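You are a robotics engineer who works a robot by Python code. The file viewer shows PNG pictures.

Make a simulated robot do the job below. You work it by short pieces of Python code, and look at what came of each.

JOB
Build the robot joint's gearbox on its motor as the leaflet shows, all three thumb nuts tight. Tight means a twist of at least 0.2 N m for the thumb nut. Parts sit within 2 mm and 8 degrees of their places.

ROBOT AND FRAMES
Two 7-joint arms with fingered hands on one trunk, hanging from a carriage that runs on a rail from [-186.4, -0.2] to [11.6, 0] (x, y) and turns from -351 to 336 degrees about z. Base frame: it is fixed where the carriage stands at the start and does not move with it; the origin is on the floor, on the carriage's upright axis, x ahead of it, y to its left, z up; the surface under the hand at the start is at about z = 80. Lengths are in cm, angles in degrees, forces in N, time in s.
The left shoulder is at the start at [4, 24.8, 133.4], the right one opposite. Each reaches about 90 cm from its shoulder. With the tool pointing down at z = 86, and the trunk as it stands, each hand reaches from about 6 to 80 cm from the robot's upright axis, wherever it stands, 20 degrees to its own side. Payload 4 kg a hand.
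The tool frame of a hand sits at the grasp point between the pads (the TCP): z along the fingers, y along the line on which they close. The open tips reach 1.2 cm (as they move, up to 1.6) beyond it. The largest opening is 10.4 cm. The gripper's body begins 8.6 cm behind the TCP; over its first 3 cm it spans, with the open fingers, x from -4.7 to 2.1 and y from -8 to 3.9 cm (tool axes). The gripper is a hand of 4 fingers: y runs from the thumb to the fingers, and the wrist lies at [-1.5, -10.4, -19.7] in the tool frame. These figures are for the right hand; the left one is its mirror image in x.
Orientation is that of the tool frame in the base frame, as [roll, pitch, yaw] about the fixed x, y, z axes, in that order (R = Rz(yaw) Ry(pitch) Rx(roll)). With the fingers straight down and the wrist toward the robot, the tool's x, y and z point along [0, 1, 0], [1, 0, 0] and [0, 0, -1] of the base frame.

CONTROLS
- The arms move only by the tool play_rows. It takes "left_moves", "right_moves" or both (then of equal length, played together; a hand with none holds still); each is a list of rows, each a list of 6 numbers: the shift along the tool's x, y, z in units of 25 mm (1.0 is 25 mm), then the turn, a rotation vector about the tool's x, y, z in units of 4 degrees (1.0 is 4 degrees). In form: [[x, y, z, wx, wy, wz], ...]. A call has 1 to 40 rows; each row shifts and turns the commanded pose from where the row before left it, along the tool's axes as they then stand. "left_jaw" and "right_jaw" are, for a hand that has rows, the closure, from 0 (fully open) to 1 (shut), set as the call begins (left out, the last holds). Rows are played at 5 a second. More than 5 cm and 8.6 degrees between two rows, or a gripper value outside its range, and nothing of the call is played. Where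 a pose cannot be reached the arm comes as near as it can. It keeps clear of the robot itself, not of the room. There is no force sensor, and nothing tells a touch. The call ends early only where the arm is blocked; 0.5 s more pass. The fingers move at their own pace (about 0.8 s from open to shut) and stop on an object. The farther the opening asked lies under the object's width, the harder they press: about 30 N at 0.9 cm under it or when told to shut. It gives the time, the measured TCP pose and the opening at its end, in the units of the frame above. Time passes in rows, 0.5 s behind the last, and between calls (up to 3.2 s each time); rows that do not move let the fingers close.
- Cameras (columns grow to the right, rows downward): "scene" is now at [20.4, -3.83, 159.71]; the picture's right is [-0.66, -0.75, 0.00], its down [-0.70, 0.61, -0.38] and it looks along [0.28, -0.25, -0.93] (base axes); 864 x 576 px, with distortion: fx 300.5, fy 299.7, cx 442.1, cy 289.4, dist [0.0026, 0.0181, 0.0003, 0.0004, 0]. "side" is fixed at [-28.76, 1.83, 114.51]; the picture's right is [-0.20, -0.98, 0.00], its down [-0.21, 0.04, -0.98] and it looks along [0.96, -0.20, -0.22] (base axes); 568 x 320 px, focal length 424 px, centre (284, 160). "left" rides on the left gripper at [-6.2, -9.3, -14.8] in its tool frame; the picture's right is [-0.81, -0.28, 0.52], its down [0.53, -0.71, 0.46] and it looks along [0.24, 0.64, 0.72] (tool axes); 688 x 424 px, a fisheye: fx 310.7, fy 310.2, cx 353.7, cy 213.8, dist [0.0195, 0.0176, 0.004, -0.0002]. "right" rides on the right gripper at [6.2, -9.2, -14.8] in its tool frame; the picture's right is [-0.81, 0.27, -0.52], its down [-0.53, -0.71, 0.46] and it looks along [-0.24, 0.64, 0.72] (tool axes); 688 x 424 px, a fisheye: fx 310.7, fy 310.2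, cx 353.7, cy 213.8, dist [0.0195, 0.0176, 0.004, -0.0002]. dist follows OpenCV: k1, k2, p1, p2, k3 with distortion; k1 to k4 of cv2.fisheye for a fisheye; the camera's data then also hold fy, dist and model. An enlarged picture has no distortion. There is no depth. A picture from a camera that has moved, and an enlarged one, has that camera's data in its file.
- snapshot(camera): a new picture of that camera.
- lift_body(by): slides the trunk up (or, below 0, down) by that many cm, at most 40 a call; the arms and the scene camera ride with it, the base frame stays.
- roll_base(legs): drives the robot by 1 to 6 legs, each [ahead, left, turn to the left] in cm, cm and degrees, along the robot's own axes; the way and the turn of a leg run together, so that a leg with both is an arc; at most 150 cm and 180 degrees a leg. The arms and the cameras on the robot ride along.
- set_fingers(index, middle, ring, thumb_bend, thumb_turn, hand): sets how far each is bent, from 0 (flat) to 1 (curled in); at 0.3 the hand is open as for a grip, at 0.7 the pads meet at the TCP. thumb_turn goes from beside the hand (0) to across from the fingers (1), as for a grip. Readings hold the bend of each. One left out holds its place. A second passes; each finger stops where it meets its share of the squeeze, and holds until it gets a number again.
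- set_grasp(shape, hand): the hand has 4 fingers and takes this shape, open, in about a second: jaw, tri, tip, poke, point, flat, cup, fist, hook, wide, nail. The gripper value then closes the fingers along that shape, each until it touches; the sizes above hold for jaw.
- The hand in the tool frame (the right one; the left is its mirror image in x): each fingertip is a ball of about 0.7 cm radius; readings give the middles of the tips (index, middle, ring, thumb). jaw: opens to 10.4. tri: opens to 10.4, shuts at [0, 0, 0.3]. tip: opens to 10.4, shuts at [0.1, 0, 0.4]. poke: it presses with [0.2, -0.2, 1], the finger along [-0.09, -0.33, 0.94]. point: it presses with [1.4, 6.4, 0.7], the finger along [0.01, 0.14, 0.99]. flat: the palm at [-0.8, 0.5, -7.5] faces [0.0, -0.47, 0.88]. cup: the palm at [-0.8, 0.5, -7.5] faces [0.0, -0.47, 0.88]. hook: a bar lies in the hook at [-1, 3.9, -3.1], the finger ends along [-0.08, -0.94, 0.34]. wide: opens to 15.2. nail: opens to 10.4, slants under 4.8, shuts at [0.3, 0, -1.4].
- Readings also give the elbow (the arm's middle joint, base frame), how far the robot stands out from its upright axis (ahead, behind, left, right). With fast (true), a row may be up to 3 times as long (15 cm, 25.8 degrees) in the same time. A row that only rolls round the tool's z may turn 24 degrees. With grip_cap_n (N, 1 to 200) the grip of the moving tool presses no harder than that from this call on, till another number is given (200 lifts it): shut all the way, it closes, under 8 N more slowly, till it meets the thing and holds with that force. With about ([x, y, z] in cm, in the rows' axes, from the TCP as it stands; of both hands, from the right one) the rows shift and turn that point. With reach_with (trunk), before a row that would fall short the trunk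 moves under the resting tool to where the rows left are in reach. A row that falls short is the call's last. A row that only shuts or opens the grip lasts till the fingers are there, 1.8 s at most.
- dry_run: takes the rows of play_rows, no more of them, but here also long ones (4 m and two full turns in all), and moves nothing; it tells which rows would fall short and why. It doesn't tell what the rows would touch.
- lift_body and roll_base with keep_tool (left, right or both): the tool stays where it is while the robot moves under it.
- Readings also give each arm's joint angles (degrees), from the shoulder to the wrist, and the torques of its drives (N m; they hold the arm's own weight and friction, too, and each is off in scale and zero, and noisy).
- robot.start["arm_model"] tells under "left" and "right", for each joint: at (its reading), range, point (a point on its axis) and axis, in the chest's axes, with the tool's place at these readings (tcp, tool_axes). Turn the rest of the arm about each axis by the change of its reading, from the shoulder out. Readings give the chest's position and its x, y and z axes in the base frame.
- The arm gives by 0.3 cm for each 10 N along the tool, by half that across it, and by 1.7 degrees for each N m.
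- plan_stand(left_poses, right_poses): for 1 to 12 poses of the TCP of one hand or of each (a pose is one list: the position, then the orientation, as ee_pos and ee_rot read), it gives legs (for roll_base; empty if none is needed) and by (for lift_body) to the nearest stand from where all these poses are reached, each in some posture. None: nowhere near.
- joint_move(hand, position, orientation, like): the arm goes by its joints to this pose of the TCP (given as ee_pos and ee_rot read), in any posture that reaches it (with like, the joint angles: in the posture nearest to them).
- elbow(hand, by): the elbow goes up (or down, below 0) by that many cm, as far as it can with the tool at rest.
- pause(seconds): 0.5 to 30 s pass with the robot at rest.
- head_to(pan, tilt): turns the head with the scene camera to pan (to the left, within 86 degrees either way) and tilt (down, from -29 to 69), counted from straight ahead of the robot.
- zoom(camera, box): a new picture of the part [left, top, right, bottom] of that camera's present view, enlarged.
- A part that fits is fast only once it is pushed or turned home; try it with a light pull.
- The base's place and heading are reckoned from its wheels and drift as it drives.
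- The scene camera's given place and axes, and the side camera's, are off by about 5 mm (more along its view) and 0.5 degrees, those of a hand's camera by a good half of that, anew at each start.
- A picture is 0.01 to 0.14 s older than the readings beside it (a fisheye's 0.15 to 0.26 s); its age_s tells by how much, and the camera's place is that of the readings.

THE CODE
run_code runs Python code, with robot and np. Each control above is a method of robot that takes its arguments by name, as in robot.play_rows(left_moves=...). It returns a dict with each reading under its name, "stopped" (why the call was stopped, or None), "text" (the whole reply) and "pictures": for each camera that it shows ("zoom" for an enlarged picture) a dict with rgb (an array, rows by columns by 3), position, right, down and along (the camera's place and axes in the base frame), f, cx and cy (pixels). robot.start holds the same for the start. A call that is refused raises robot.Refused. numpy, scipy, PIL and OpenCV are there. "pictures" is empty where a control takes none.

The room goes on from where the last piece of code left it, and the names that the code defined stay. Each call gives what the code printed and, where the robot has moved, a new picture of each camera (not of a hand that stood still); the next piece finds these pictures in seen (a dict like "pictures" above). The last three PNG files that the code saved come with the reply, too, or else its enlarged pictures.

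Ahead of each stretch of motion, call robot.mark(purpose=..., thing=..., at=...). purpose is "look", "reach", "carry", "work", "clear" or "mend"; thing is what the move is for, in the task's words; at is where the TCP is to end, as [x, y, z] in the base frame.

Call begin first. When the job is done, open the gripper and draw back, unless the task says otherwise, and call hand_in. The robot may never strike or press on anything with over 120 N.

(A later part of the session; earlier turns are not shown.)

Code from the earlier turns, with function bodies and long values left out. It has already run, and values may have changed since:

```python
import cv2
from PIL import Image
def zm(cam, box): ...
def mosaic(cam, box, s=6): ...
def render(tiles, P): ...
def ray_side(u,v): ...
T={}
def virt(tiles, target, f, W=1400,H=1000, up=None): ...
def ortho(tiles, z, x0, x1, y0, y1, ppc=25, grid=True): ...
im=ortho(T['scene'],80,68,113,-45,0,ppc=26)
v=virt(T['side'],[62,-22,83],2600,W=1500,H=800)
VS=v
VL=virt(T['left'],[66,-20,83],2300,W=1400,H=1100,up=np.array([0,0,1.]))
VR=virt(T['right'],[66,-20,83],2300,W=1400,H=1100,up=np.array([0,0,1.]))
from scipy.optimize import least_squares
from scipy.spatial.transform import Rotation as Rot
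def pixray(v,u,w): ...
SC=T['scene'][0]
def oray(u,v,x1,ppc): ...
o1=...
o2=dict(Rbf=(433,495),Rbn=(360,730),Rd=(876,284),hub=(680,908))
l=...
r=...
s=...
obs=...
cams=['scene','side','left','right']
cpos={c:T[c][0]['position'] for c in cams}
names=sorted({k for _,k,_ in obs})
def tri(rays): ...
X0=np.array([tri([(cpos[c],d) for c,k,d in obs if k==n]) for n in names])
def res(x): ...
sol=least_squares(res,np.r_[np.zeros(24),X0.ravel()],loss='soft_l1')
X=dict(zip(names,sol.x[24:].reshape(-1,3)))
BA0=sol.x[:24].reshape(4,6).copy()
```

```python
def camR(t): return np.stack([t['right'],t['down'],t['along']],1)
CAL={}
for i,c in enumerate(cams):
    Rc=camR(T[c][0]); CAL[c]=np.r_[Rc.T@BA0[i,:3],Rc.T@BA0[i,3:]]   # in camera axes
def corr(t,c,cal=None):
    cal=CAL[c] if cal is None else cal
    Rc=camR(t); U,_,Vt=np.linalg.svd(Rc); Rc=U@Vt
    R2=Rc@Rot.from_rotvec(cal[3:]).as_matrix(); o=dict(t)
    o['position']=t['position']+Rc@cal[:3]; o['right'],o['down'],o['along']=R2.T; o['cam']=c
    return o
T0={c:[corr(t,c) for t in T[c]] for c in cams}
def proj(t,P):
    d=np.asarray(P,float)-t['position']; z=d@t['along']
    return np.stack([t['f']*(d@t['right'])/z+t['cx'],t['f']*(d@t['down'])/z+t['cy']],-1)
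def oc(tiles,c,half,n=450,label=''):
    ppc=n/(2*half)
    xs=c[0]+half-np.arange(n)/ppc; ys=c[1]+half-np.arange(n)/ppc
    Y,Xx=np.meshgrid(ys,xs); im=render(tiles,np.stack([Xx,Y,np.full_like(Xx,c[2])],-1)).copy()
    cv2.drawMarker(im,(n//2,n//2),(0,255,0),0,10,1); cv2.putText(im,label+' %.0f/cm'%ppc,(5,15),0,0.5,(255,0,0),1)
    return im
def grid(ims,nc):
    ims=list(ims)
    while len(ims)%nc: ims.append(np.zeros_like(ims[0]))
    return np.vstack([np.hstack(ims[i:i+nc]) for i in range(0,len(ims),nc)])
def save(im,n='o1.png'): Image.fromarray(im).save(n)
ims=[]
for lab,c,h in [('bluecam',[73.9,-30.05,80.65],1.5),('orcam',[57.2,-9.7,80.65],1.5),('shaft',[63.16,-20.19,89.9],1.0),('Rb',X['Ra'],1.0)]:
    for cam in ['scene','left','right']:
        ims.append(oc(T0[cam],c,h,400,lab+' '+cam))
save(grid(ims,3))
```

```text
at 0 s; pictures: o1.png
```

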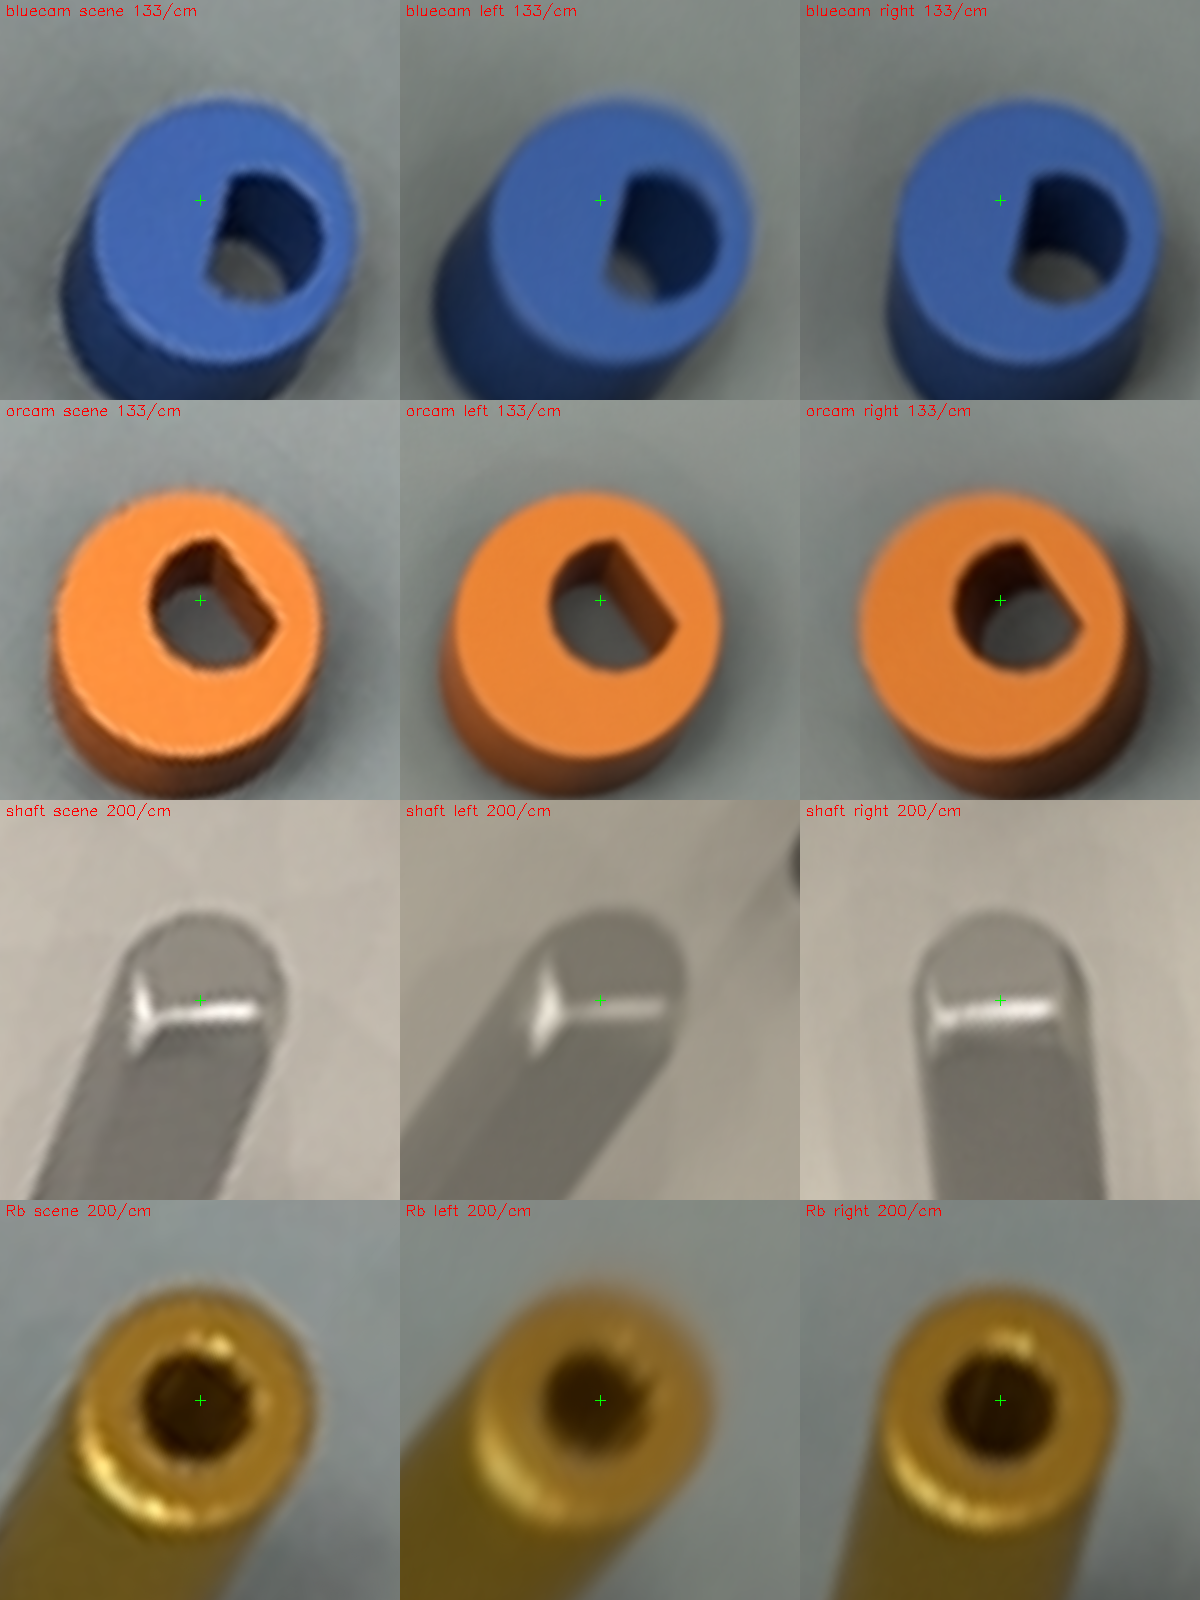

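```python
ims=[oc(T0['right'],X['washer'],2.5,500,'washer'),oc(T0['right'],X['od'],3.5714,500,'od'),oc(T0['scene'],[98.9,-30.9,80.6],3.5714,500,'bd'),
 oc(T0['scene'],[51.0,-11.5,80.8],2.5,500,'bearing'),oc(T0['left'],X['N2'],2.5,500,'N2'),oc(T0['right'],[73.586,-24.528,82.0],3.5714,500,'hub'),
 oc(T0['scene'],[37.58,-13.34,82.336],6.25,500,'ring'),oc(T0['scene'],[31.2,-37.3,80.568],6.25,500,'cover'),oc(T0['scene'],[63.16,-20.19,87.1],6.25,500,'plate')]
save(grid(ims,3))
a=virt(T0['side'],[63.16,-20.19,88],9000,W=1400,H=900); save(a['rgb'],'o2.png'); VS2=a
for n in ['sA','sB','sC','p180','p90','p270']: print(n,proj(a,X[n]))
print(proj(a,[63.16,-20.19,89.9]),proj(a,[63.16,-20.19,87.0]))
```

```text
sA [387.9    10.521]
sB [1166.021   73.944]
sC [563.186 202.461]
p180 [780.73 394.93]
p90 [376.554 324.428]
p270 [1023.037  293.674]
[702.302 281.699] [698.798 537.877]
at 0 s; pictures: o1.png, o2.png
```

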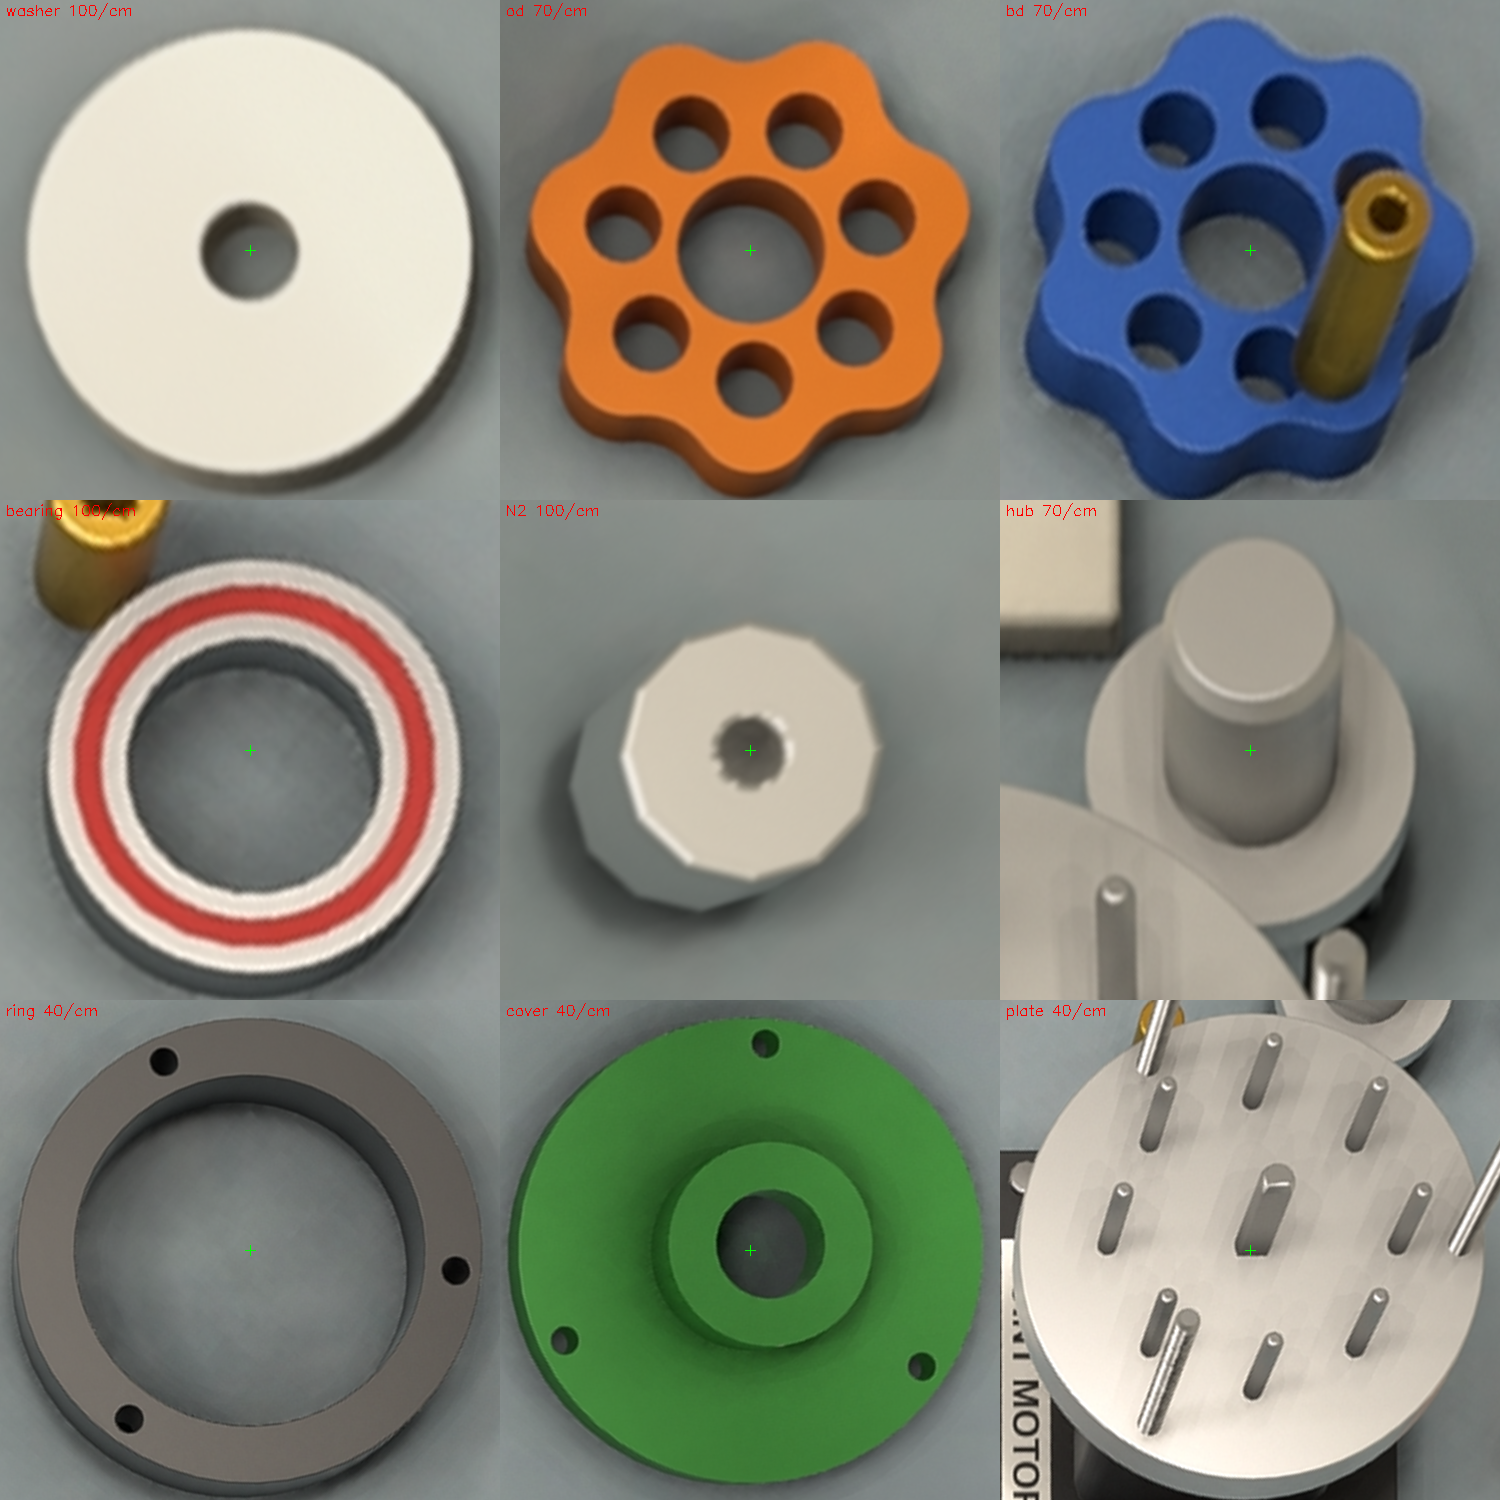

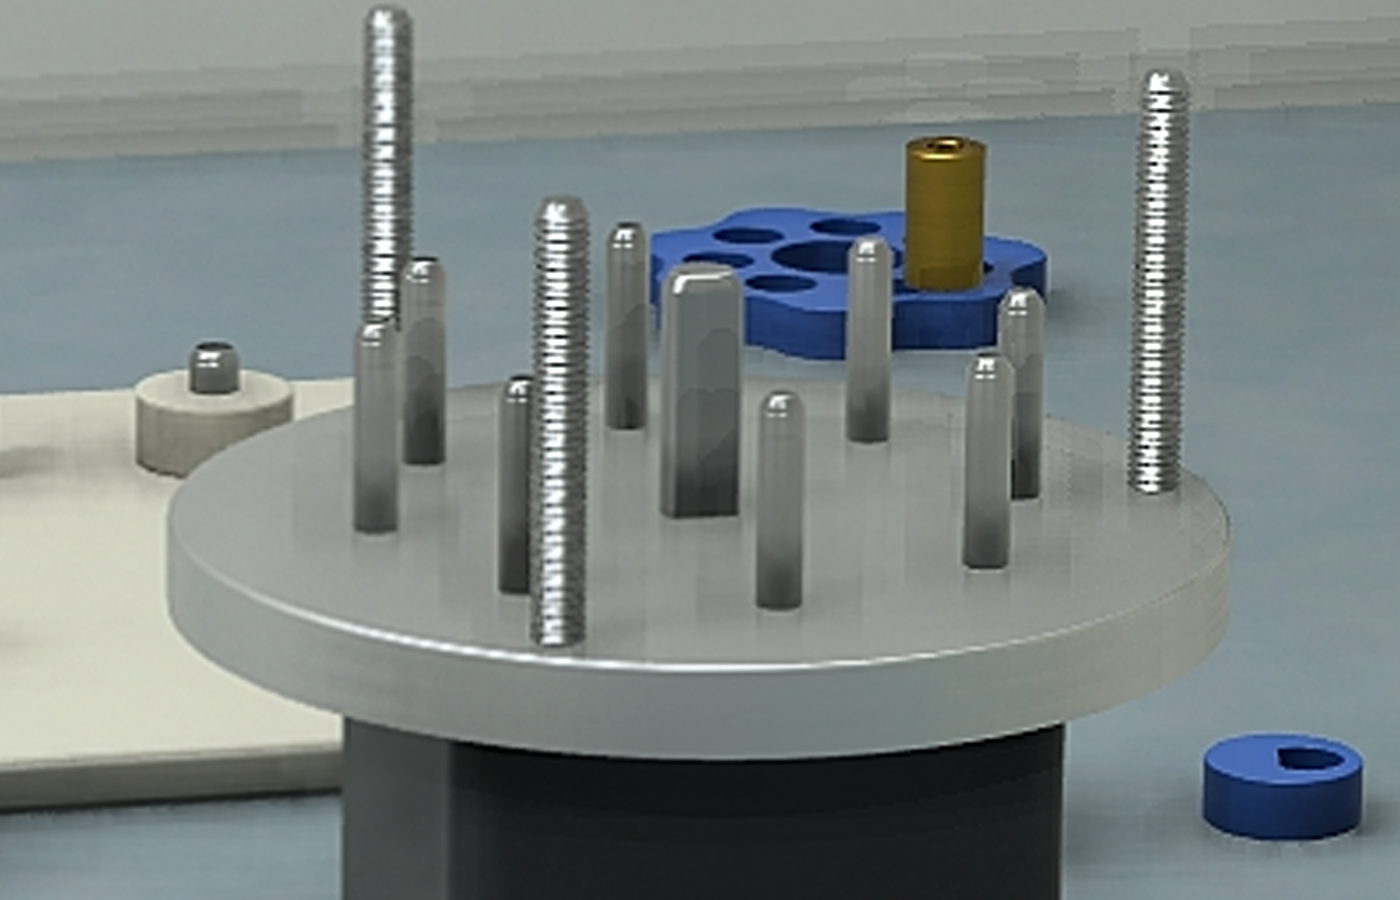

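```python
SP=robot.start['pictures']
def scene_ray(t,u,v):
    K=np.array([[t['f'],0,t['cx']],[0,t['fy'],t['cy']],[0,0,1]])
    p=cv2.undistortPoints(np.array([[[u,v]]],float),K,t['dist'])[0,0]
    d=t['along']+t['right']*p[0]+t['down']*p[1]; return d/np.linalg.norm(d)
sc=corr(SP['scene'],'scene'); sd=corr(SP['side'],'side')
def onz(p,d,z): return p+d*(z-p[2])/d[2]
for n,uv in dict(farL=(258,184),farR=(402,102),nearR=(637,300),nearL=(483,462),leafNear=(487,252),leafFar=(397,171),standback=(529,215)).items():
    print(n,onz(sc['position'],scene_ray(sc,*uv),79.78))
print('leaf top far',tri([(sc['position'],scene_ray(sc,429,68)),(sd['position'],pixray(sd,401,95))]))
for uv in [(572,372),(640,445),(100,425),(330,282)]: print('floor wall',onz(sc['position'],scene_ray(sc,*uv),0))
AM=robot.start['arm_model']
def fk(hand,q,pts=False):
    m=AM[hand]; R=np.eye(3); t=np.zeros(3); P=[];A=[]
    for i in range(7):
        p=np.array(m['point'][i]); a=np.array(m['axis'][i]); a=a/np.linalg.norm(a)
        P.append(R@p+t); A.append(R@a)
        Ri=Rot.from_rotvec(a*np.radians(q[i]-m['at'][i])).as_matrix()
        t=t+R@(p-Ri@p); R=R@Ri
    pos=R@np.array(m['tcp'])+t; Rt=R@np.array(m['tool_axes']).T
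    return (pos,Rt,np.array(P),np.array(A)) if pts else (pos,Rt)
def Rdown(phi):
    return Rot.from_euler('xyz',[180,0,90+phi],degrees=True).as_matrix()
def ik(hand,pos,R,chest,head,q0,it=60):
    Rz=Rot.from_euler('z',head,degrees=True).as_matrix(); p=Rz.T@(np.array(pos)-chest); Rr=Rz.T@R
    rg=np.array(AM[hand]['range']); q=np.array(q0,float)
    for k in range(it):
        pp,Rt,P,A=fk(hand,q,True); e=np.r_[p-pp,20*Rot.from_matrix(Rr@Rt.T).as_rotvec()]
        if np.linalg.norm(e)<0.02: return q,0
        J=np.vstack([np.cross(A,pp-P).T,20*A.T]); w=np.ones(7)
        for _ in range(3):
            Jw=J*w; dq=np.degrees(Jw.T@np.linalg.solve(Jw@Jw.T+1.0*np.eye(6),e))*w
            bad=((q<=rg[:,0]+2)&(dq<0))|((q>=rg[:,1]-2)&(dq>0))
            if not bad.any(): break
            w[bad]=0
        dq*=min(1,15/max(np.abs(dq).max(),1e-9)); q=np.clip(q+dq,rg[:,0]+2,rg[:,1]-2)
    return q,np.linalg.norm(e)
def yawrange(hand,pos,chest,head):
    q,e=ik(hand,pos,Rdown(head+(20 if hand=='right' else -20)),chest,head,AM[hand]['at'],200); out=[]
    if e>0.1: return None
    for sgn in (-1,1):
        qq=q.copy(); phi=head+(20 if hand=='right' else -20)
        while abs(phi)<300:
            q2,e=ik(hand,pos,Rdown(phi+sgn*10),chest,head,qq)
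            if e>0.1: break
            qq=q2; phi+=sgn*10
        out.append((phi,qq.round().tolist()))
    return out
for z in (133.4,125,140):
  for head in (0,25,50):
    print(z,head,yawrange('right',[63.2,-20.2,91],np.array([11.6,0,z]),head))
```

```text
farL [111.319  -3.854  79.78 ]
farR [110.863 -63.38   79.78 ]
nearR [  5.581 -63.797  79.78 ]
nearL [ 5.352 -3.492 79.78 ]
leafNear [ 44.131 -42.804  79.78 ]
leafFar [ 86.136 -41.579  79.78 ]
standback [ 44.91  -62.094  79.78 ]
leaf top far [ 85.956 -56.393 106.345]
floor wall [-11.05  -66.124   0.   ]
floor wall [-53.192 -64.103   0.   ]
floor wall [120.721 118.726   0.   ]
floor wall [112.954  -0.511   0.   ]
133.4 0 [(-110, [23.0, -21.0, 1.0, 77.0, -57.0, -113.0, 103.0]), (210, [64.0, 21.0, -82.0, 61.0, 76.0, -113.0, -169.0])]
133.4 25 [(-115, [16.0, -20.0, 29.0, 101.0, -64.0, -113.0, 95.0]), (235, [69.0, 62.0, -98.0, 98.0, 81.0, -101.0, -170.0])]
133.4 50 [(-250, [72.0, 14.0, 120.0, 108.0, -71.0, -109.0, 170.0]), (230, [-61.0, 70.0, 30.0, 114.0, 75.0, -102.0, -167.0])]
125 0 [(-90, [20.0, -21.0, -5.0, 94.0, -60.0, -113.0, 76.0]), (220, [80.0, 26.0, -97.0, 74.0, 90.0, -113.0, -170.0])]
125 25 [(-95, [14.0, -19.0, 21.0, 116.0, -67.0, -113.0, 70.0]), (235, [69.0, 67.0, -87.0, 106.0, 84.0, -113.0, -169.0])]
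125 50 [(20, [-45.0, -1.0, 62.0, 142.0, 45.0, -73.0, -7.0]), (200, [-62.0, 61.0, 50.0, 114.0, 91.0, -113.0, -146.0])]
140 0 [(-140, [35.0, -21.0, 16.0, 53.0, -51.0, -113.0, 136.0]), (200, [61.0, 15.0, -84.0, 46.0, 79.0, -105.0, -168.0])]
140 25 [(-145, [27.0, -20.0, 47.0, 84.0, -63.0, -113.0, 124.0]), (225, [36.0, 53.0, -61.0, 87.0, 67.0, -108.0, -170.0])]
140 50 [(-260, [95.0, 41.0, 141.0, 102.0, -90.0, -72.0, 170.0]), (300, [-64.0, 120.0, -13.0, 123.0, 44.0, -58.0, -169.0])]
at 0 s; pictures: none, as the robot has not moved
```

```python
a=zm('side',[335,5,430,58]); b=zm('side',[110,10,240,90]); c=zm('right',[270,300,400,400]); d=zm('right',[335,150,445,235]); e=zm('scene',[435,130,535,235])
f=zm('left',[260,160,370,240])
rs=lambda t:cv2.resize(t['rgb'],(688,424))
save(grid([rs(t) for t in (a,b,c,d,e,f)],2))
print('hidden roller',tri([(T0['scene'][0]['position'],Rot.from_rotvec(BA0[0,3:]).apply(oray(474,241,85,24))),(T0['left'][0]['position'],Rot.from_rotvec(BA0[2,3:]).apply(pixray(VL,542,432)))]))
print(onz(T0['left'][0]['position'],Rot.from_rotvec(BA0[2,3:]).apply(pixray(VL,542,432)),81.9))
```

```text
hidden roller [ 72.041 -18.883  82.382]
[ 72.489 -19.051  81.9  ]
at 0 s; pictures: o1.png
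```

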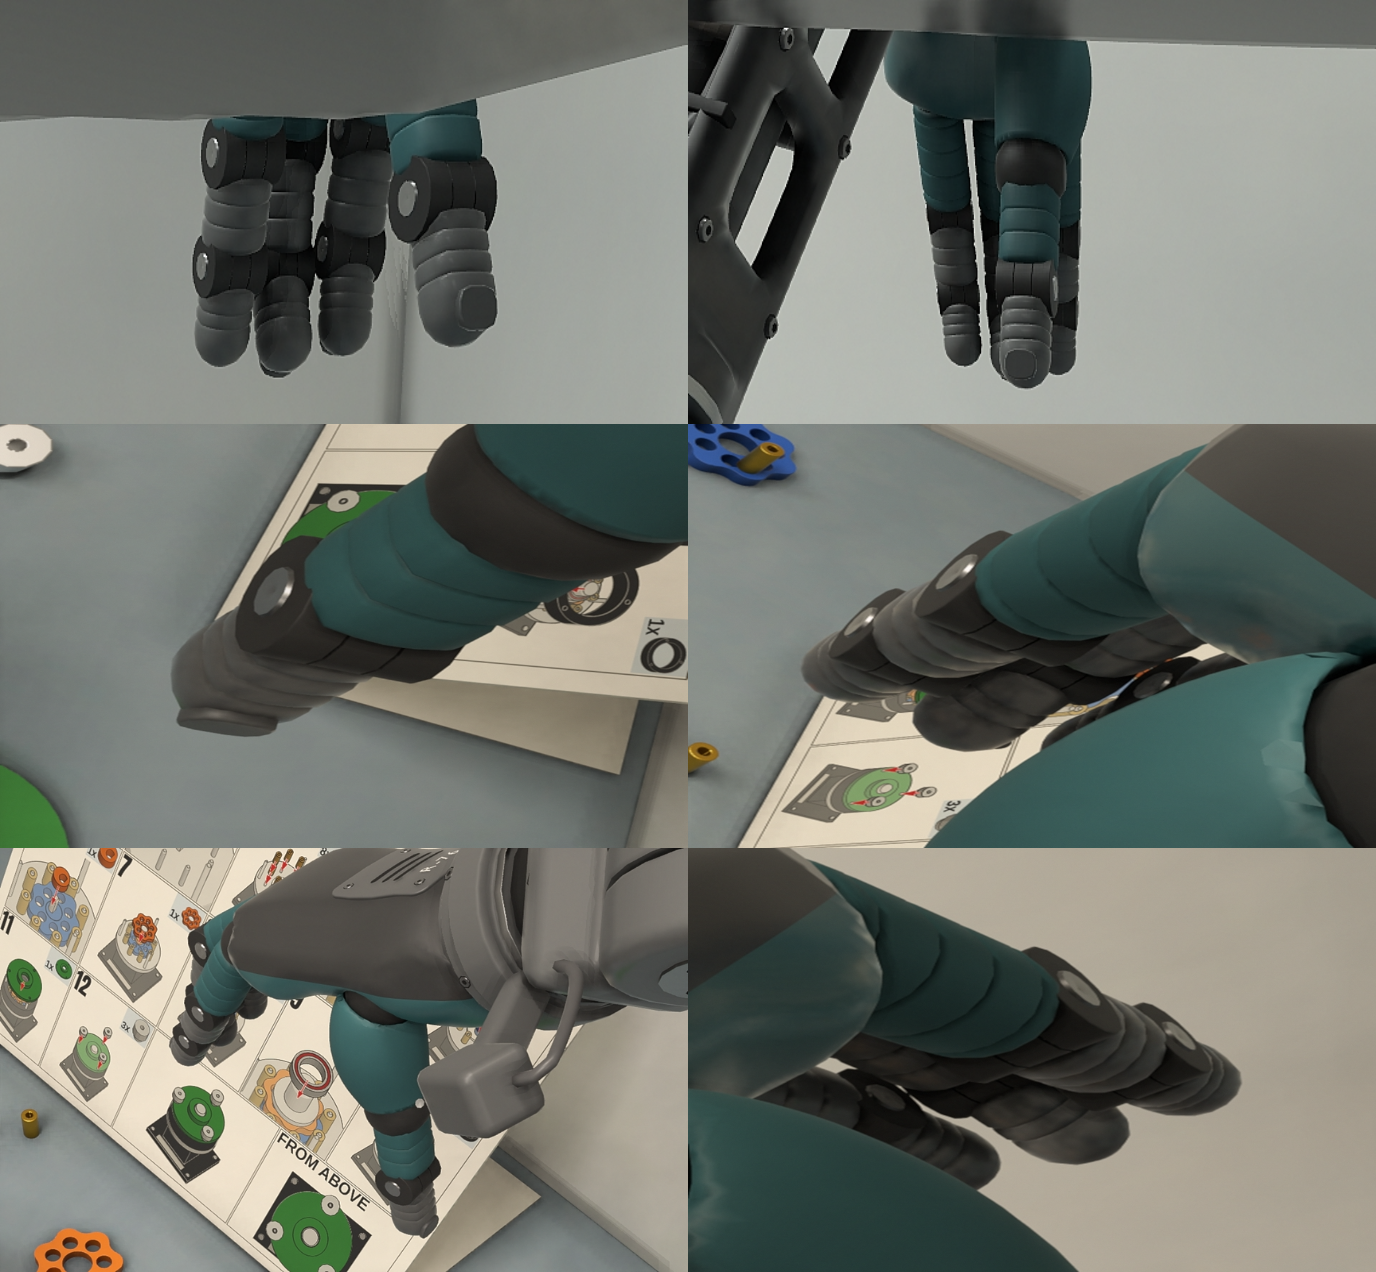

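```python
X['Rh']=np.array([72.49,-19.05,81.9])
poses={'washer':(64.7,-9.3,80.2,0),'motor':(63.2,-20.2,91,0),'motor+70':(63.2,-20.2,91,70),'motor-60':(63.2,-20.2,91,-60),'Re':(73.7,-5,81,10),'Rb':(73.2,-38,81,0),'Rh':(72.5,-19,81,90),'Rbe':(53.2,-10,81,-40),'Rbn':(81.2,-13.2,82,10),'Rbf':(89.7,-15.9,82,0),'Rd':(97.3,-32.1,82,-10),'bd':(98.9,-30.9,80.2,-10),'N2':(49,-22,81,0),'ring':(37.6,-13.3,81,0),'cover':(31.2,-37.3,81,0)}
print(robot.plan_stand(right_poses=[[x,y,z,180,0,90+p] for x,y,z,p in list(poses.values())[:12]])['text'])
for head,cz in [(0,133.4),(15,130),(25,128),(35,128),(45,128),(35,120),(45,122),(55,125)]:
    o=[]
    for n,(x,y,z,p) in poses.items():
        q,e=ik('right',[x,y,z],Rdown(p),np.array([11.6,0,cz]),head,[20,30,0,90,20,-70,20],200)
        o.append('%s:%s'%(n,'X%.0f'%e if e>0.1 else '%d/%d'%(q[3],q[5])))
    print(head,cz,' '.join(o))
```

```text
legs: None
by: None
0 133.4 washer:87/-59 motor:110/-73 motor+70:92/-73 motor-60:98/-100 Re:64/-52 Rb:69/-48 Rh:28/-73 Rbe:100/-81 Rbn:46/-44 Rbf:X5 Rd:X11 bd:X12 N2:118/-54 ring:126/-51 cover:126/-29
15 130 washer:105/-67 motor:125/-77 motor+70:109/-70 motor-60:115/-109 Re:87/-62 Rb:88/-52 Rh:65/-76 Rbe:115/-89 Rbn:75/-57 Rbf:48/-49 Rd:X5 bd:X8 N2:131/-54 ring:136/-52 cover:131/-42
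25 128 washer:115/-70 motor:134/-78 motor+70:117/-69 motor-60:125/-113 Re:99/-66 Rb:96/-52 Rh:78/-74 Rbe:124/-93 Rbn:88/-61 Rbf:67/-57 Rd:25/-41 bd:X2 N2:137/-51 ring:141/-55 cover:X4
35 128 washer:121/-68 motor:139/-74 motor+70:121/-69 motor-60:132/-112 Re:107/-66 Rb:99/-49 Rh:85/-70 Rbe:130/-92 Rbn:96/-61 Rbf:77/-59 Rd:45/-47 bd:31/-41 N2:139/-43 ring:X0 cover:X7
45 128 washer:126/-64 motor:142/-67 motor+70:123/-68 motor-60:137/-110 Re:113/-64 Rb:100/-45 Rh:89/-69 Rbe:135/-89 Rbn:102/-58 Rbf:84/-58 Rd:53/-48 bd:44/-44 N2:X1 ring:X0 cover:X10
35 120 washer:132/-81 motor:X2 motor+70:127/-83 motor-60:138/-111 Re:116/-78 Rb:109/-62 Rh:95/-78 Rbe:141/-106 Rbn:105/-72 Rbf:86/-70 Rd:58/-60 bd:50/-56 N2:X5 ring:X7 cover:X9
45 122 washer:135/-73 motor:X3 motor+70:128/-79 motor-60:X0 Re:121/-73 Rb:107/-55 Rh:97/-76 Rbe:X1 Rbn:109/-67 Rbf:91/-67 Rd:63/-57 bd:56/-54 N2:X4 ring:X5 cover:X14
55 125 washer:134/-63 motor:X2 motor+70:126/-72 motor-60:X1 Re:121/-65 Rb:102/-44 Rh:95/-73 Rbe:X1 Rbn:109/-60 Rbf:92/-61 Rd:62/-52 bd:55/-49 N2:X5 ring:X2 cover:X19
at 0 s; pictures: scene, side
```

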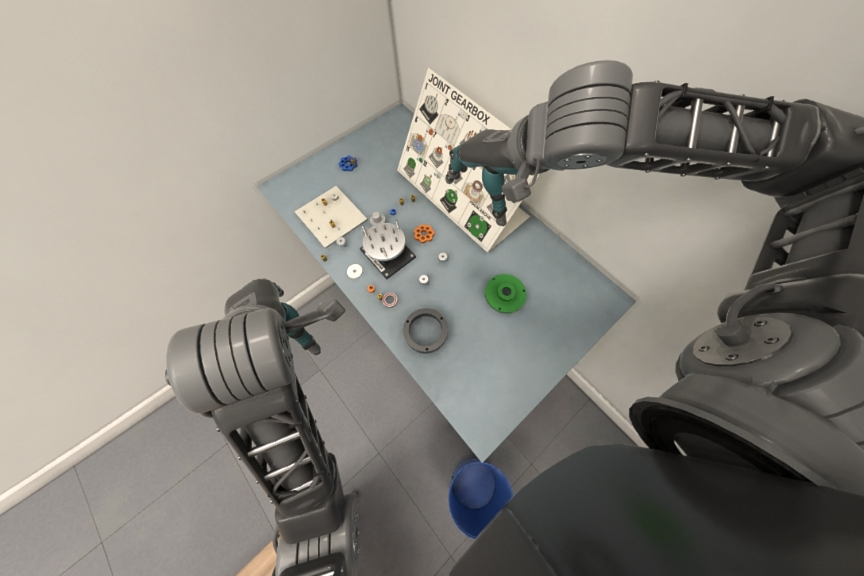

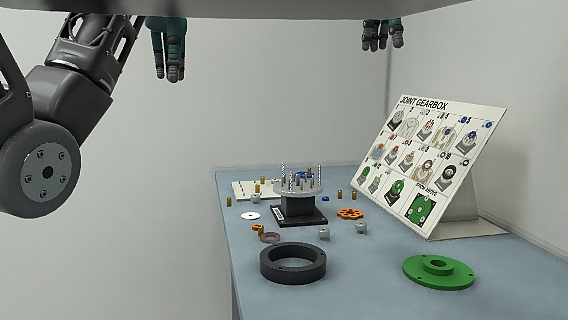

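```python
pp=lambda ns:[[poses[n][0],poses[n][1],poses[n][2],180,0,90+poses[n][3]] for n in ns]
for ns in (['bd'],['Rd'],['Rbf'],['bd','motor'],['washer','motor','motor+70','motor-60','Re','Rb','Rh','Rbe','Rbn'],['washer','motor','motor+70','motor-60','Re','Rb','Rh','Rbe','Rbn','Rbf']):
    r=robot.plan_stand(right_poses=pp(ns)); print(ns,r.get('legs'),r.get('by'))
r=robot.plan_stand(left_poses=pp(['bd'])); print(r.get('legs'),r.get('by'))
r=robot.plan_stand(right_poses=[[98.9,-30.9,80.2,160,0,80]]); print(r.get('legs'),r.get('by'))
r=robot.plan_stand(right_poses=[[98.9,-30.9,80.2,-160,0,80]]); print(r.get('legs'),r.get('by'))
```

```text
['bd'] [[11.28, 0.01, 0.0], [0.0, 0.0, 60.0]] -30.0
['Rd'] [[11.28, 0.01, 0.0], [0.0, 0.0, 60.0]] -30.0
['Rbf'] [[11.28, 0.01, 0.0], [0.0, 0.0, 30.0]] -20.0
['bd', 'motor'] [[11.28, 0.01, 0.0], [0.0, 0.0, 90.0]] -30.0
['washer', 'motor', 'motor+70', 'motor-60', 'Re', 'Rb', 'Rh', 'Rbe', 'Rbn'] [[11.28, 0.01, 0.0], [0.0, 0.0, 15.0]] -20.0
['washer', 'motor', 'motor+70', 'motor-60', 'Re', 'Rb', 'Rh', 'Rbe', 'Rbn', 'Rbf'] [[11.28, 0.01, 0.0], [0.0, 0.0, 30.0]] -10.0
[[11.28, 0.01, 0.0], [0.0, 0.0, -90.0]] -30.0
[[11.28, 0.01, 0.0], [0.0, 0.0, 60.0]] -30.0
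None None
at 0 s; pictures: scene, side
```

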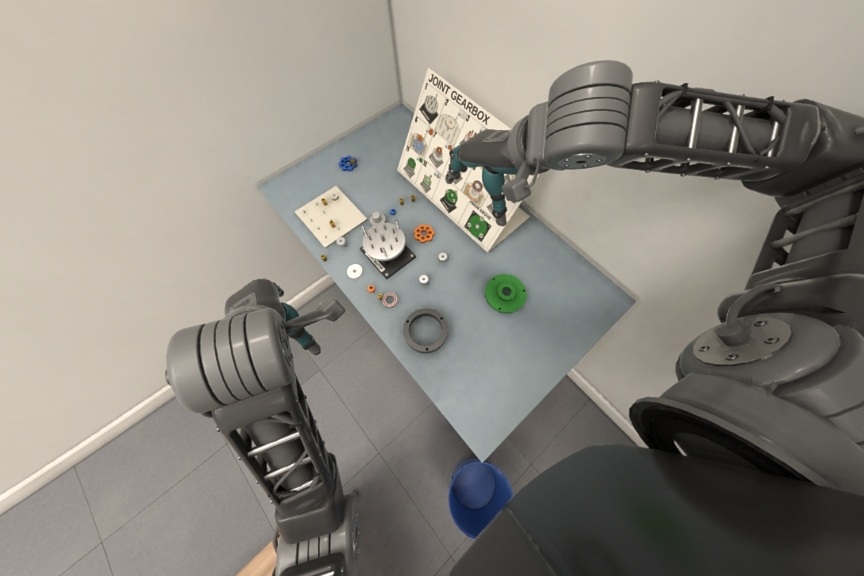

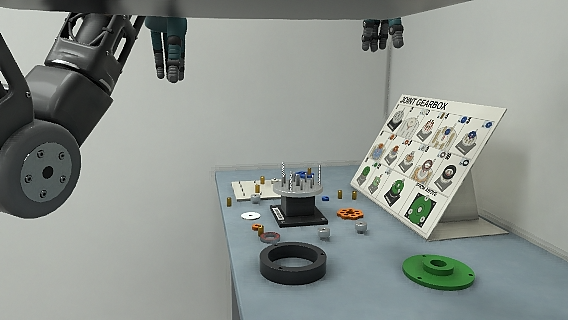

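```python
ST={}; LOG=[]
def upd(r):
    for k,v in r.items():
        if k not in('pictures','text'): ST[k]=v
    LOG.append({k:v for k,v in r.items() if k!='pictures'})
    if r.get('stopped'): print('STOPPED',r['stopped'])
    return r
upd(robot.start)
def pose(h='right'):
    return np.array(ST[h+'_ee_pos'],float),Rot.from_euler('xyz',ST[h+'_ee_rot'],degrees=True).as_matrix()
def phi_of(R): return np.degrees(np.arctan2(R[1,1],R[0,1]))
def show(h='right'):
    print('t',ST['clock'],'pos',ST[h+'_ee_pos'],'rot',ST[h+'_ee_rot'],'w',ST[h+'_gripper_width'],ST[h+'_shape'],'tips',ST[h+'_fingertips'])
    print('  q',ST[h+'_joint angles'],'elbow',ST[h+'_elbow'],'chest',ST['chest position'],'out',ST['stands out'])
robot.mark(purpose='reach',thing='washer',at=[64.7,-9.3,80.2])
r=upd(robot.roll_base(legs=[[0,0,35],[9.4,-6.55,0]]))
print(r['text'])
r=upd(robot.set_grasp(shape='nail',hand='right')); show()
```

```text
clock: 3.3
left_ee_pos: [45.78, 30.32, 112.7]
left_ee_rot: [179.9, -0.1, 124.9]
left_gripper_width: 10.37
left_shape: jaw
left_bend: [0.3, 0.3, 0.3, 0.3, 0.97]
left_fingertips: [[-0.5, 5.77, 0.32], [1.12, 5.93, 0.4], [2.8, 6.05, -0.02], [-0.06, -5.92, 0.16]]
left_joint angles: [22.2, -4.9, -31.0, 126.0, -12.9, -115.1, 23.7]
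left_joint torques: [10.91, -4.78, -0.68, 6.2, -0.21, 0.65, 0.05]
left_elbow: [14.87, 27.57, 104.59]
right_ee_pos: [62.06, -0.75, 118.24]
right_ee_rot: [179.9, 0.0, 124.9]
right_gripper_width: 10.4
right_shape: jaw
right_bend: [0.3, 0.3, 0.3, 0.3, 0.97]
right_fingertips: [[0.58, 5.84, 0.26], [-1.13, 5.96, 0.32], [-2.81, 5.89, -0.03], [0.05, -5.89, 0.16]]
right_joint angles: [16.7, 82.6, -5.5, 141.8, 65.0, -80.0, 53.0]
right_joint torques: [6.28, 9.65, 7.96, -1.12, -0.47, 0.43, -0.01]
right_elbow: [50.63, -41.81, 130.16]
trunk travel left (down, up): [-45.6, 30.7]
robot x, y, heading: [11.47, -0.49, 34.9]
stands out: [53.3, 9.4, 31.0, 64.4]
chest position: [11.22, 0.11, 133.37]
chest axes: [[0.8199, 0.5725, -0.0002], [-0.5725, 0.8199, 0.0003], [0.0003, -0.0001, 1.0]]
head pan, tilt: [-41.1, 68.0]
t 4.2 pos [62.25, -0.71, 118.21] rot [179.9, 0.0, 124.9] w 10.37 nail tips [[0.05, 5.82, 0.23], [-0.99, -0.31, -4.31], [-2.46, -0.77, -5.06], [0.05, -5.89, 0.16]]
  q [16.7, 82.6, -5.5, 141.8, 65.0, -80.0, 53.0] elbow [50.63, -41.81, 130.16] chest [11.27, 0.1, 133.37] out [53.3, 9.4, 30.9, 64.4]
at 4 s; pictures: scene, right, left, side
```

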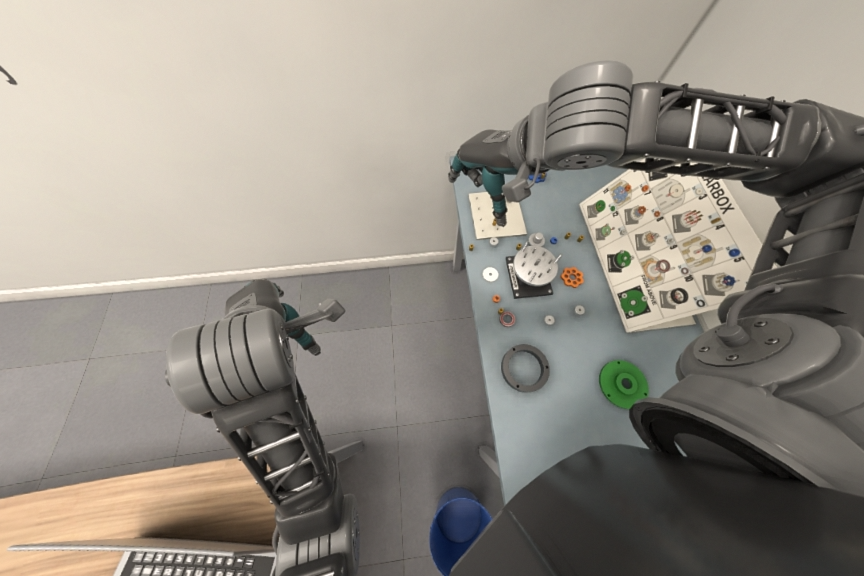

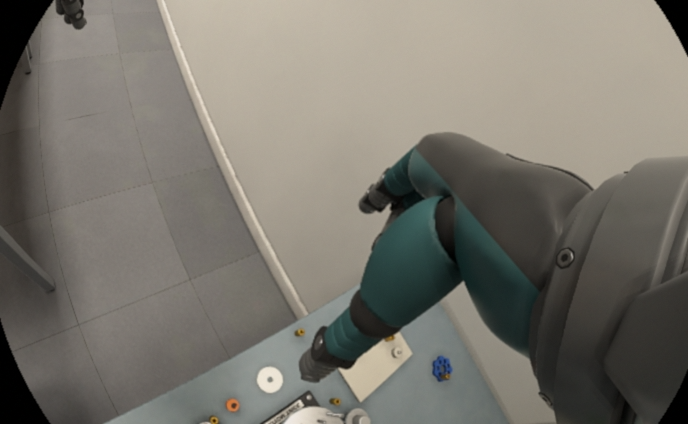

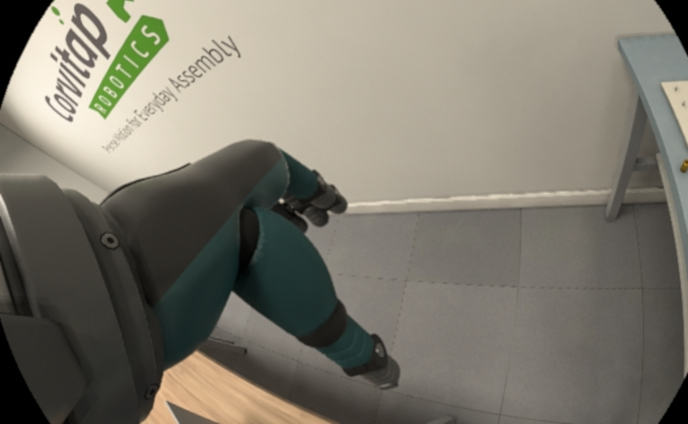

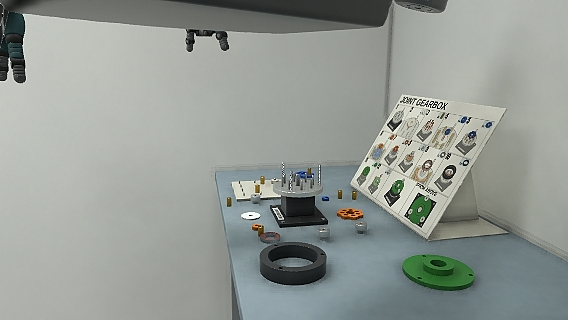

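```python
from scipy.spatial.transform import Slerp
def mkpath(p0,R0,wps,v=4.0,w=8.0,a=1.6,blend=2.5):
    """wps: list of (pos, R or phi or None, vmax or None). returns list of poses (one per row)"""
    P=[np.array(p0,float)];Rs=[R0];V=[]
    for wp in wps:
        P.append(np.array(wp[0],float)); r=wp[1] if len(wp)>1 else None
        Rs.append(Rs[-1] if r is None else (Rdown(r) if np.isscalar(r) else r)); V.append(wp[2] if len(wp)>2 and wp[2] else v)
    # 6-d coordinates: position, yaw (unwrapped), tilt
    def split(R,ref):
        ph=phi_of(R); ph=ref+(ph-ref+180)%360-180
        return ph,Rot.from_matrix(R@Rdown(ph).T).as_rotvec()
    Q=[];ref=phi_of(R0)
    for i,(p,R) in enumerate(zip(P,Rs)):
        if i>0 and len(wps[i-1])>1 and np.isscalar(wps[i-1][1]): ref=wps[i-1][1]
        elif i==0: ref=(ref+130)%360-130
        ph,t=split(R,ref); ref=ph; Q.append(np.r_[p,ph,np.degrees(t)])
    Q=np.array(Q); k=v/w; sc=np.array([1,1,1,k,k,k,k])
    nrm=lambda d:max(np.linalg.norm(d[:3]),k*np.linalg.norm(d[3:]))
    L=[nrm(Q[i+1]-Q[i]) for i in range(len(Q)-1)]
    pts=[Q[0]];vl=[V[0]]
    def line(A,B,vv):
        n=max(1,int(nrm(B-A)/0.02))
        for j in range(1,n+1): pts.append(A+(B-A)*j/n); vl.append(vv)
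    cur=Q[0]
    for i in range(1,len(Q)):
        if i<len(Q)-1 and min(L[i-1],L[i])>1e-6:
            bl=wps[i-1][3] if len(wps[i-1])>3 else blend
            b1=min(bl,0.48*L[i-1]); b2=min(bl,0.48*L[i])
            A=Q[i]+(Q[i-1]-Q[i])*b1/L[i-1]; B=Q[i]+(Q[i+1]-Q[i])*b2/L[i]
            line(cur,A,V[i-1]); n=max(2,int((b1+b2)/0.02))
            for j in range(1,n+1):
                t=j/n; pts.append((1-t)**2*A+2*t*(1-t)*Q[i]+t*t*B); vl.append(min(max(V[i-1],V[i]),max(min(V[i-1],V[i]),np.sqrt(a*(b1+b2)*0.6))) if t<0.5 or V[i]>V[i-1] else min(max(V[i-1],V[i]),max(V[i],np.sqrt(a*(b1+b2)*0.3))))
            cur=B
        else:
            line(cur,Q[i],V[i-1]); cur=Q[i]
    pts=np.array(pts); ds=np.array([nrm(d) for d in np.diff(pts,axis=0)])+1e-9; vel=np.array(vl,float)
    vel[0]=min(vel[0],0.25);vel[-1]=min(vel[-1],0.15)
    for i in range(1,len(vel)): vel[i]=min(vel[i],np.sqrt(vel[i-1]**2+2*a*ds[i-1]))
    for i in range(len(vel)-2,-1,-1): vel[i]=min(vel[i],np.sqrt(vel[i+1]**2+2*a*ds[i]))
    t=np.r_[0,np.cumsum(2*ds/(vel[1:]+vel[:-1]))]; n=max(1,int(np.ceil(t[-1]))); out=[]
    for tt in np.linspace(0,t[-1],n+1)[1:]:
        q=np.array([np.interp(tt,t,pts[:,j]) for j in range(7)])
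        out.append((q[:3],Rot.from_rotvec(np.radians(q[4:])).as_matrix()@Rdown(q[3])))
    return out
def torows(p,R,path):
    rows=[]
    for p2,R2 in path:
        rows.append(np.r_[R.T@(p2-p)/2.5,np.degrees(Rot.from_matrix(R.T@R2).as_rotvec())/4].tolist()); p,R=p2,R2
    return rows
CMD={}
def go(wps,jaw=None,cap=None,dry=False,start=None,quiet=False,pre=0,post=0,**kw):
    p,R=pose() if start is None else start
    path=mkpath(p,R,wps,**kw); rows=[[0]*6]*pre+torows(p,R,path)+[[0]*6]*post
    if dry:
        r=robot.dry_run(right_moves=rows); print(len(rows),r['text']); return r
    args={}
    if jaw is not None: args['right_jaw']=float(jaw)
    if cap is not None: args['grip_cap_n']=cap
    for i in range(0,len(rows),40):
        r=upd(robot.play_rows(right_moves=rows[i:i+40],**args))
        if r.get('stopped'): print(r['text']); break
    CMD['p'],CMD['R']=path[-1]
    if not quiet:
        print(len(rows),'rows; target',path[-1][0],'err',pose()[0]-path[-1][0],'roterr',np.degrees(Rot.from_matrix(pose()[1]@path[-1][1].T).as_rotvec())); show()
    return r
r=go([([64.7,-9.0,93],5),([64.7,-9.3,85],5)],dry=True); print(r.keys())
```

```text
11 every row is in reach
right fingertips at the last pose, as now bent (base frame): [[70.4, -8.8, 84.7], [64.4, -10.2, 89.3], [64.1, -11.8, 90.1], [58.7, -9.8, 84.8]]
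dict_keys(['stopped', 'text', 'every row is in reach', 'right fingertips at the last pose, as now bent (base frame)', 'pictures'])
at 4 s; pictures: scene, side
```

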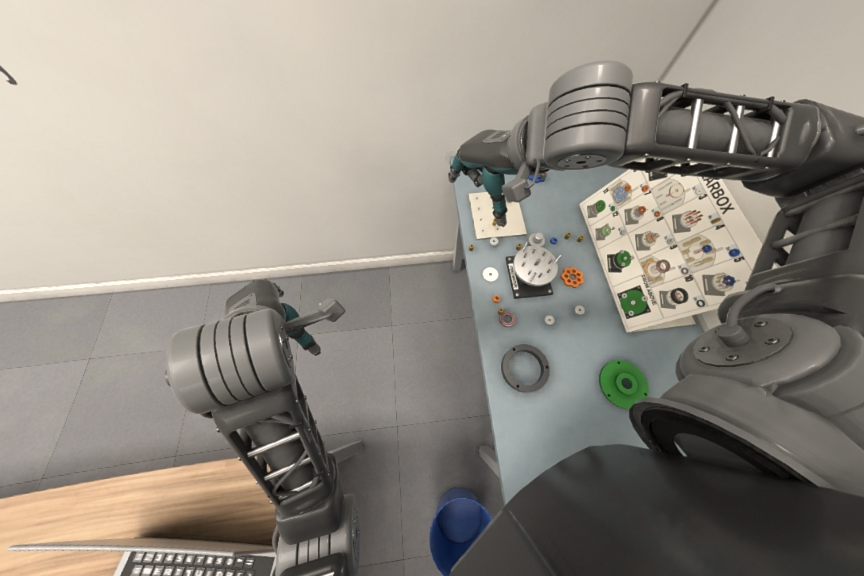

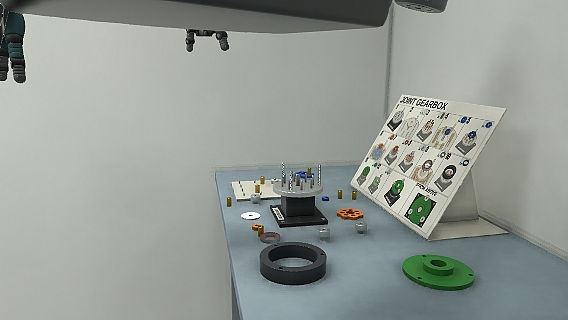

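```python
def rawproj(t,P):
    d=np.atleast_2d(np.asarray(P,float))-t['position']; c=np.stack([d@t['right'],d@t['down'],d@t['along']],-1)
    x=c[:,0]/c[:,2];y=c[:,1]/c[:,2]; r=np.hypot(x,y)+1e-12; m=t.get('model'); D=t.get('dist')
    if m=='fisheye':
        th=np.arctan(r); s=th*(1+D[0]*th**2+D[1]*th**4+D[2]*th**6+D[3]*th**8)/r
    elif m=='radial': s=1+D[0]*r**2+D[1]*r**4
    else: s=1
    return np.stack([t['f']*x*s+t['cx'],t.get('fy',t['f'])*y*s+t['cy']],-1)
DIM={'scene':(864,576),'side':(568,320),'left':(688,424),'right':(688,424)}
def look(cam,c,rad,s=6):
    """tiles that cover a ball of radius rad about c; corrected by CAL"""
    t=robot.snapshot(camera=cam)['pictures'][cam]; tc=corr(t,cam); W,H=DIM[cam]
    al=np.array(c,float)-tc['position']; al/=np.linalg.norm(al); e1=np.cross(al,[0,0,1.]); e1/=np.linalg.norm(e1); e2=np.cross(al,e1)
    an=np.linspace(0,2*np.pi,24); uv=rawproj(tc,np.array(c)+rad*(np.cos(an)[:,None]*e1+np.sin(an)[:,None]*e2))
    lo=np.clip(uv.min(0),0,[W,H]); hi=np.clip(uv.max(0),0,[W,H]); w,h=int(W/s),int(H/s); tiles=[]
    def starts(a,b,w,W):
        if b-a<=w: return [np.clip((a+b-w)/2,0,W-w)]
        n=int(np.ceil((b-a-w)/(0.8*w)))+1; return np.linspace(a,b-w,n)
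    for y in starts(lo[1],hi[1],h,H):
        for x in starts(lo[0],hi[0],w,W):
            z=zm(cam,[int(x),int(y),int(x)+w,int(y)+h]); zc=corr(z,cam); zc['raw']={k:z[k] for k in('position','right','down','along')}; tiles.append(zc)
    return tiles
def vw(tiles,c,half,n=500,m=None):
    f=(n/2)/half*np.linalg.norm(np.array(c)-tiles[0]['position'])
    return virt(tiles,c,f,W=n,H=m or n,up=np.array([0,0,1.]))
def drawpts(v,pts,col=(0,255,0),im=None,r=2):
    im=v['rgb'].copy() if im is None else im
    for u,w in proj(v,np.atleast_2d(pts)):
        cv2.circle(im,(int(round(u*16)),int(round(w*16))),int(r*16),col,-1,cv2.LINE_AA,4)
    return im
Tsc1=look('scene',[66,-20,84],22)
v=vw(Tsc1,[66,-20,84],20,1200,1000); save(drawpts(v,list(X.values())))
robot.mark(purpose='reach',thing='washer',at=[64.7,-9.3,80.2])
r=go([([64.7,-9.0,93],5),([64.75,-9.3,84.5],5)],jaw=0.49)
Tr1=look('right',[64,-15,84],12)
v=vw(Tr1,[64,-15,84],12,1200,1000); save(drawpts(v,list(X.values())),'o2.png')
```

```text
12 rows; target [64.75 -9.3  84.5 ] err [-0.11  0.17  0.03] roterr [0.1   0.009 0.2  ]
t 7.1 pos [64.64, -9.13, 84.53] rot [180.0, -0.1, 95.2] w 5.31 nail tips [[0.04, 3.42, -1.04], [-0.89, -0.39, -4.69], [-2.5, -0.72, -5.53], [-0.01, -3.52, -1.06]]
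  q [-23.6, 52.2, -12.4, 119.6, 3.4, -63.6, 72.9] elbow [38.7, -41.8, 113.34] chest [11.23, -0.05, 133.3] out [53.3, 9.4, 30.9, 58.4]
at 7 s; pictures: scene, right, side, o1.png, o2.png
```

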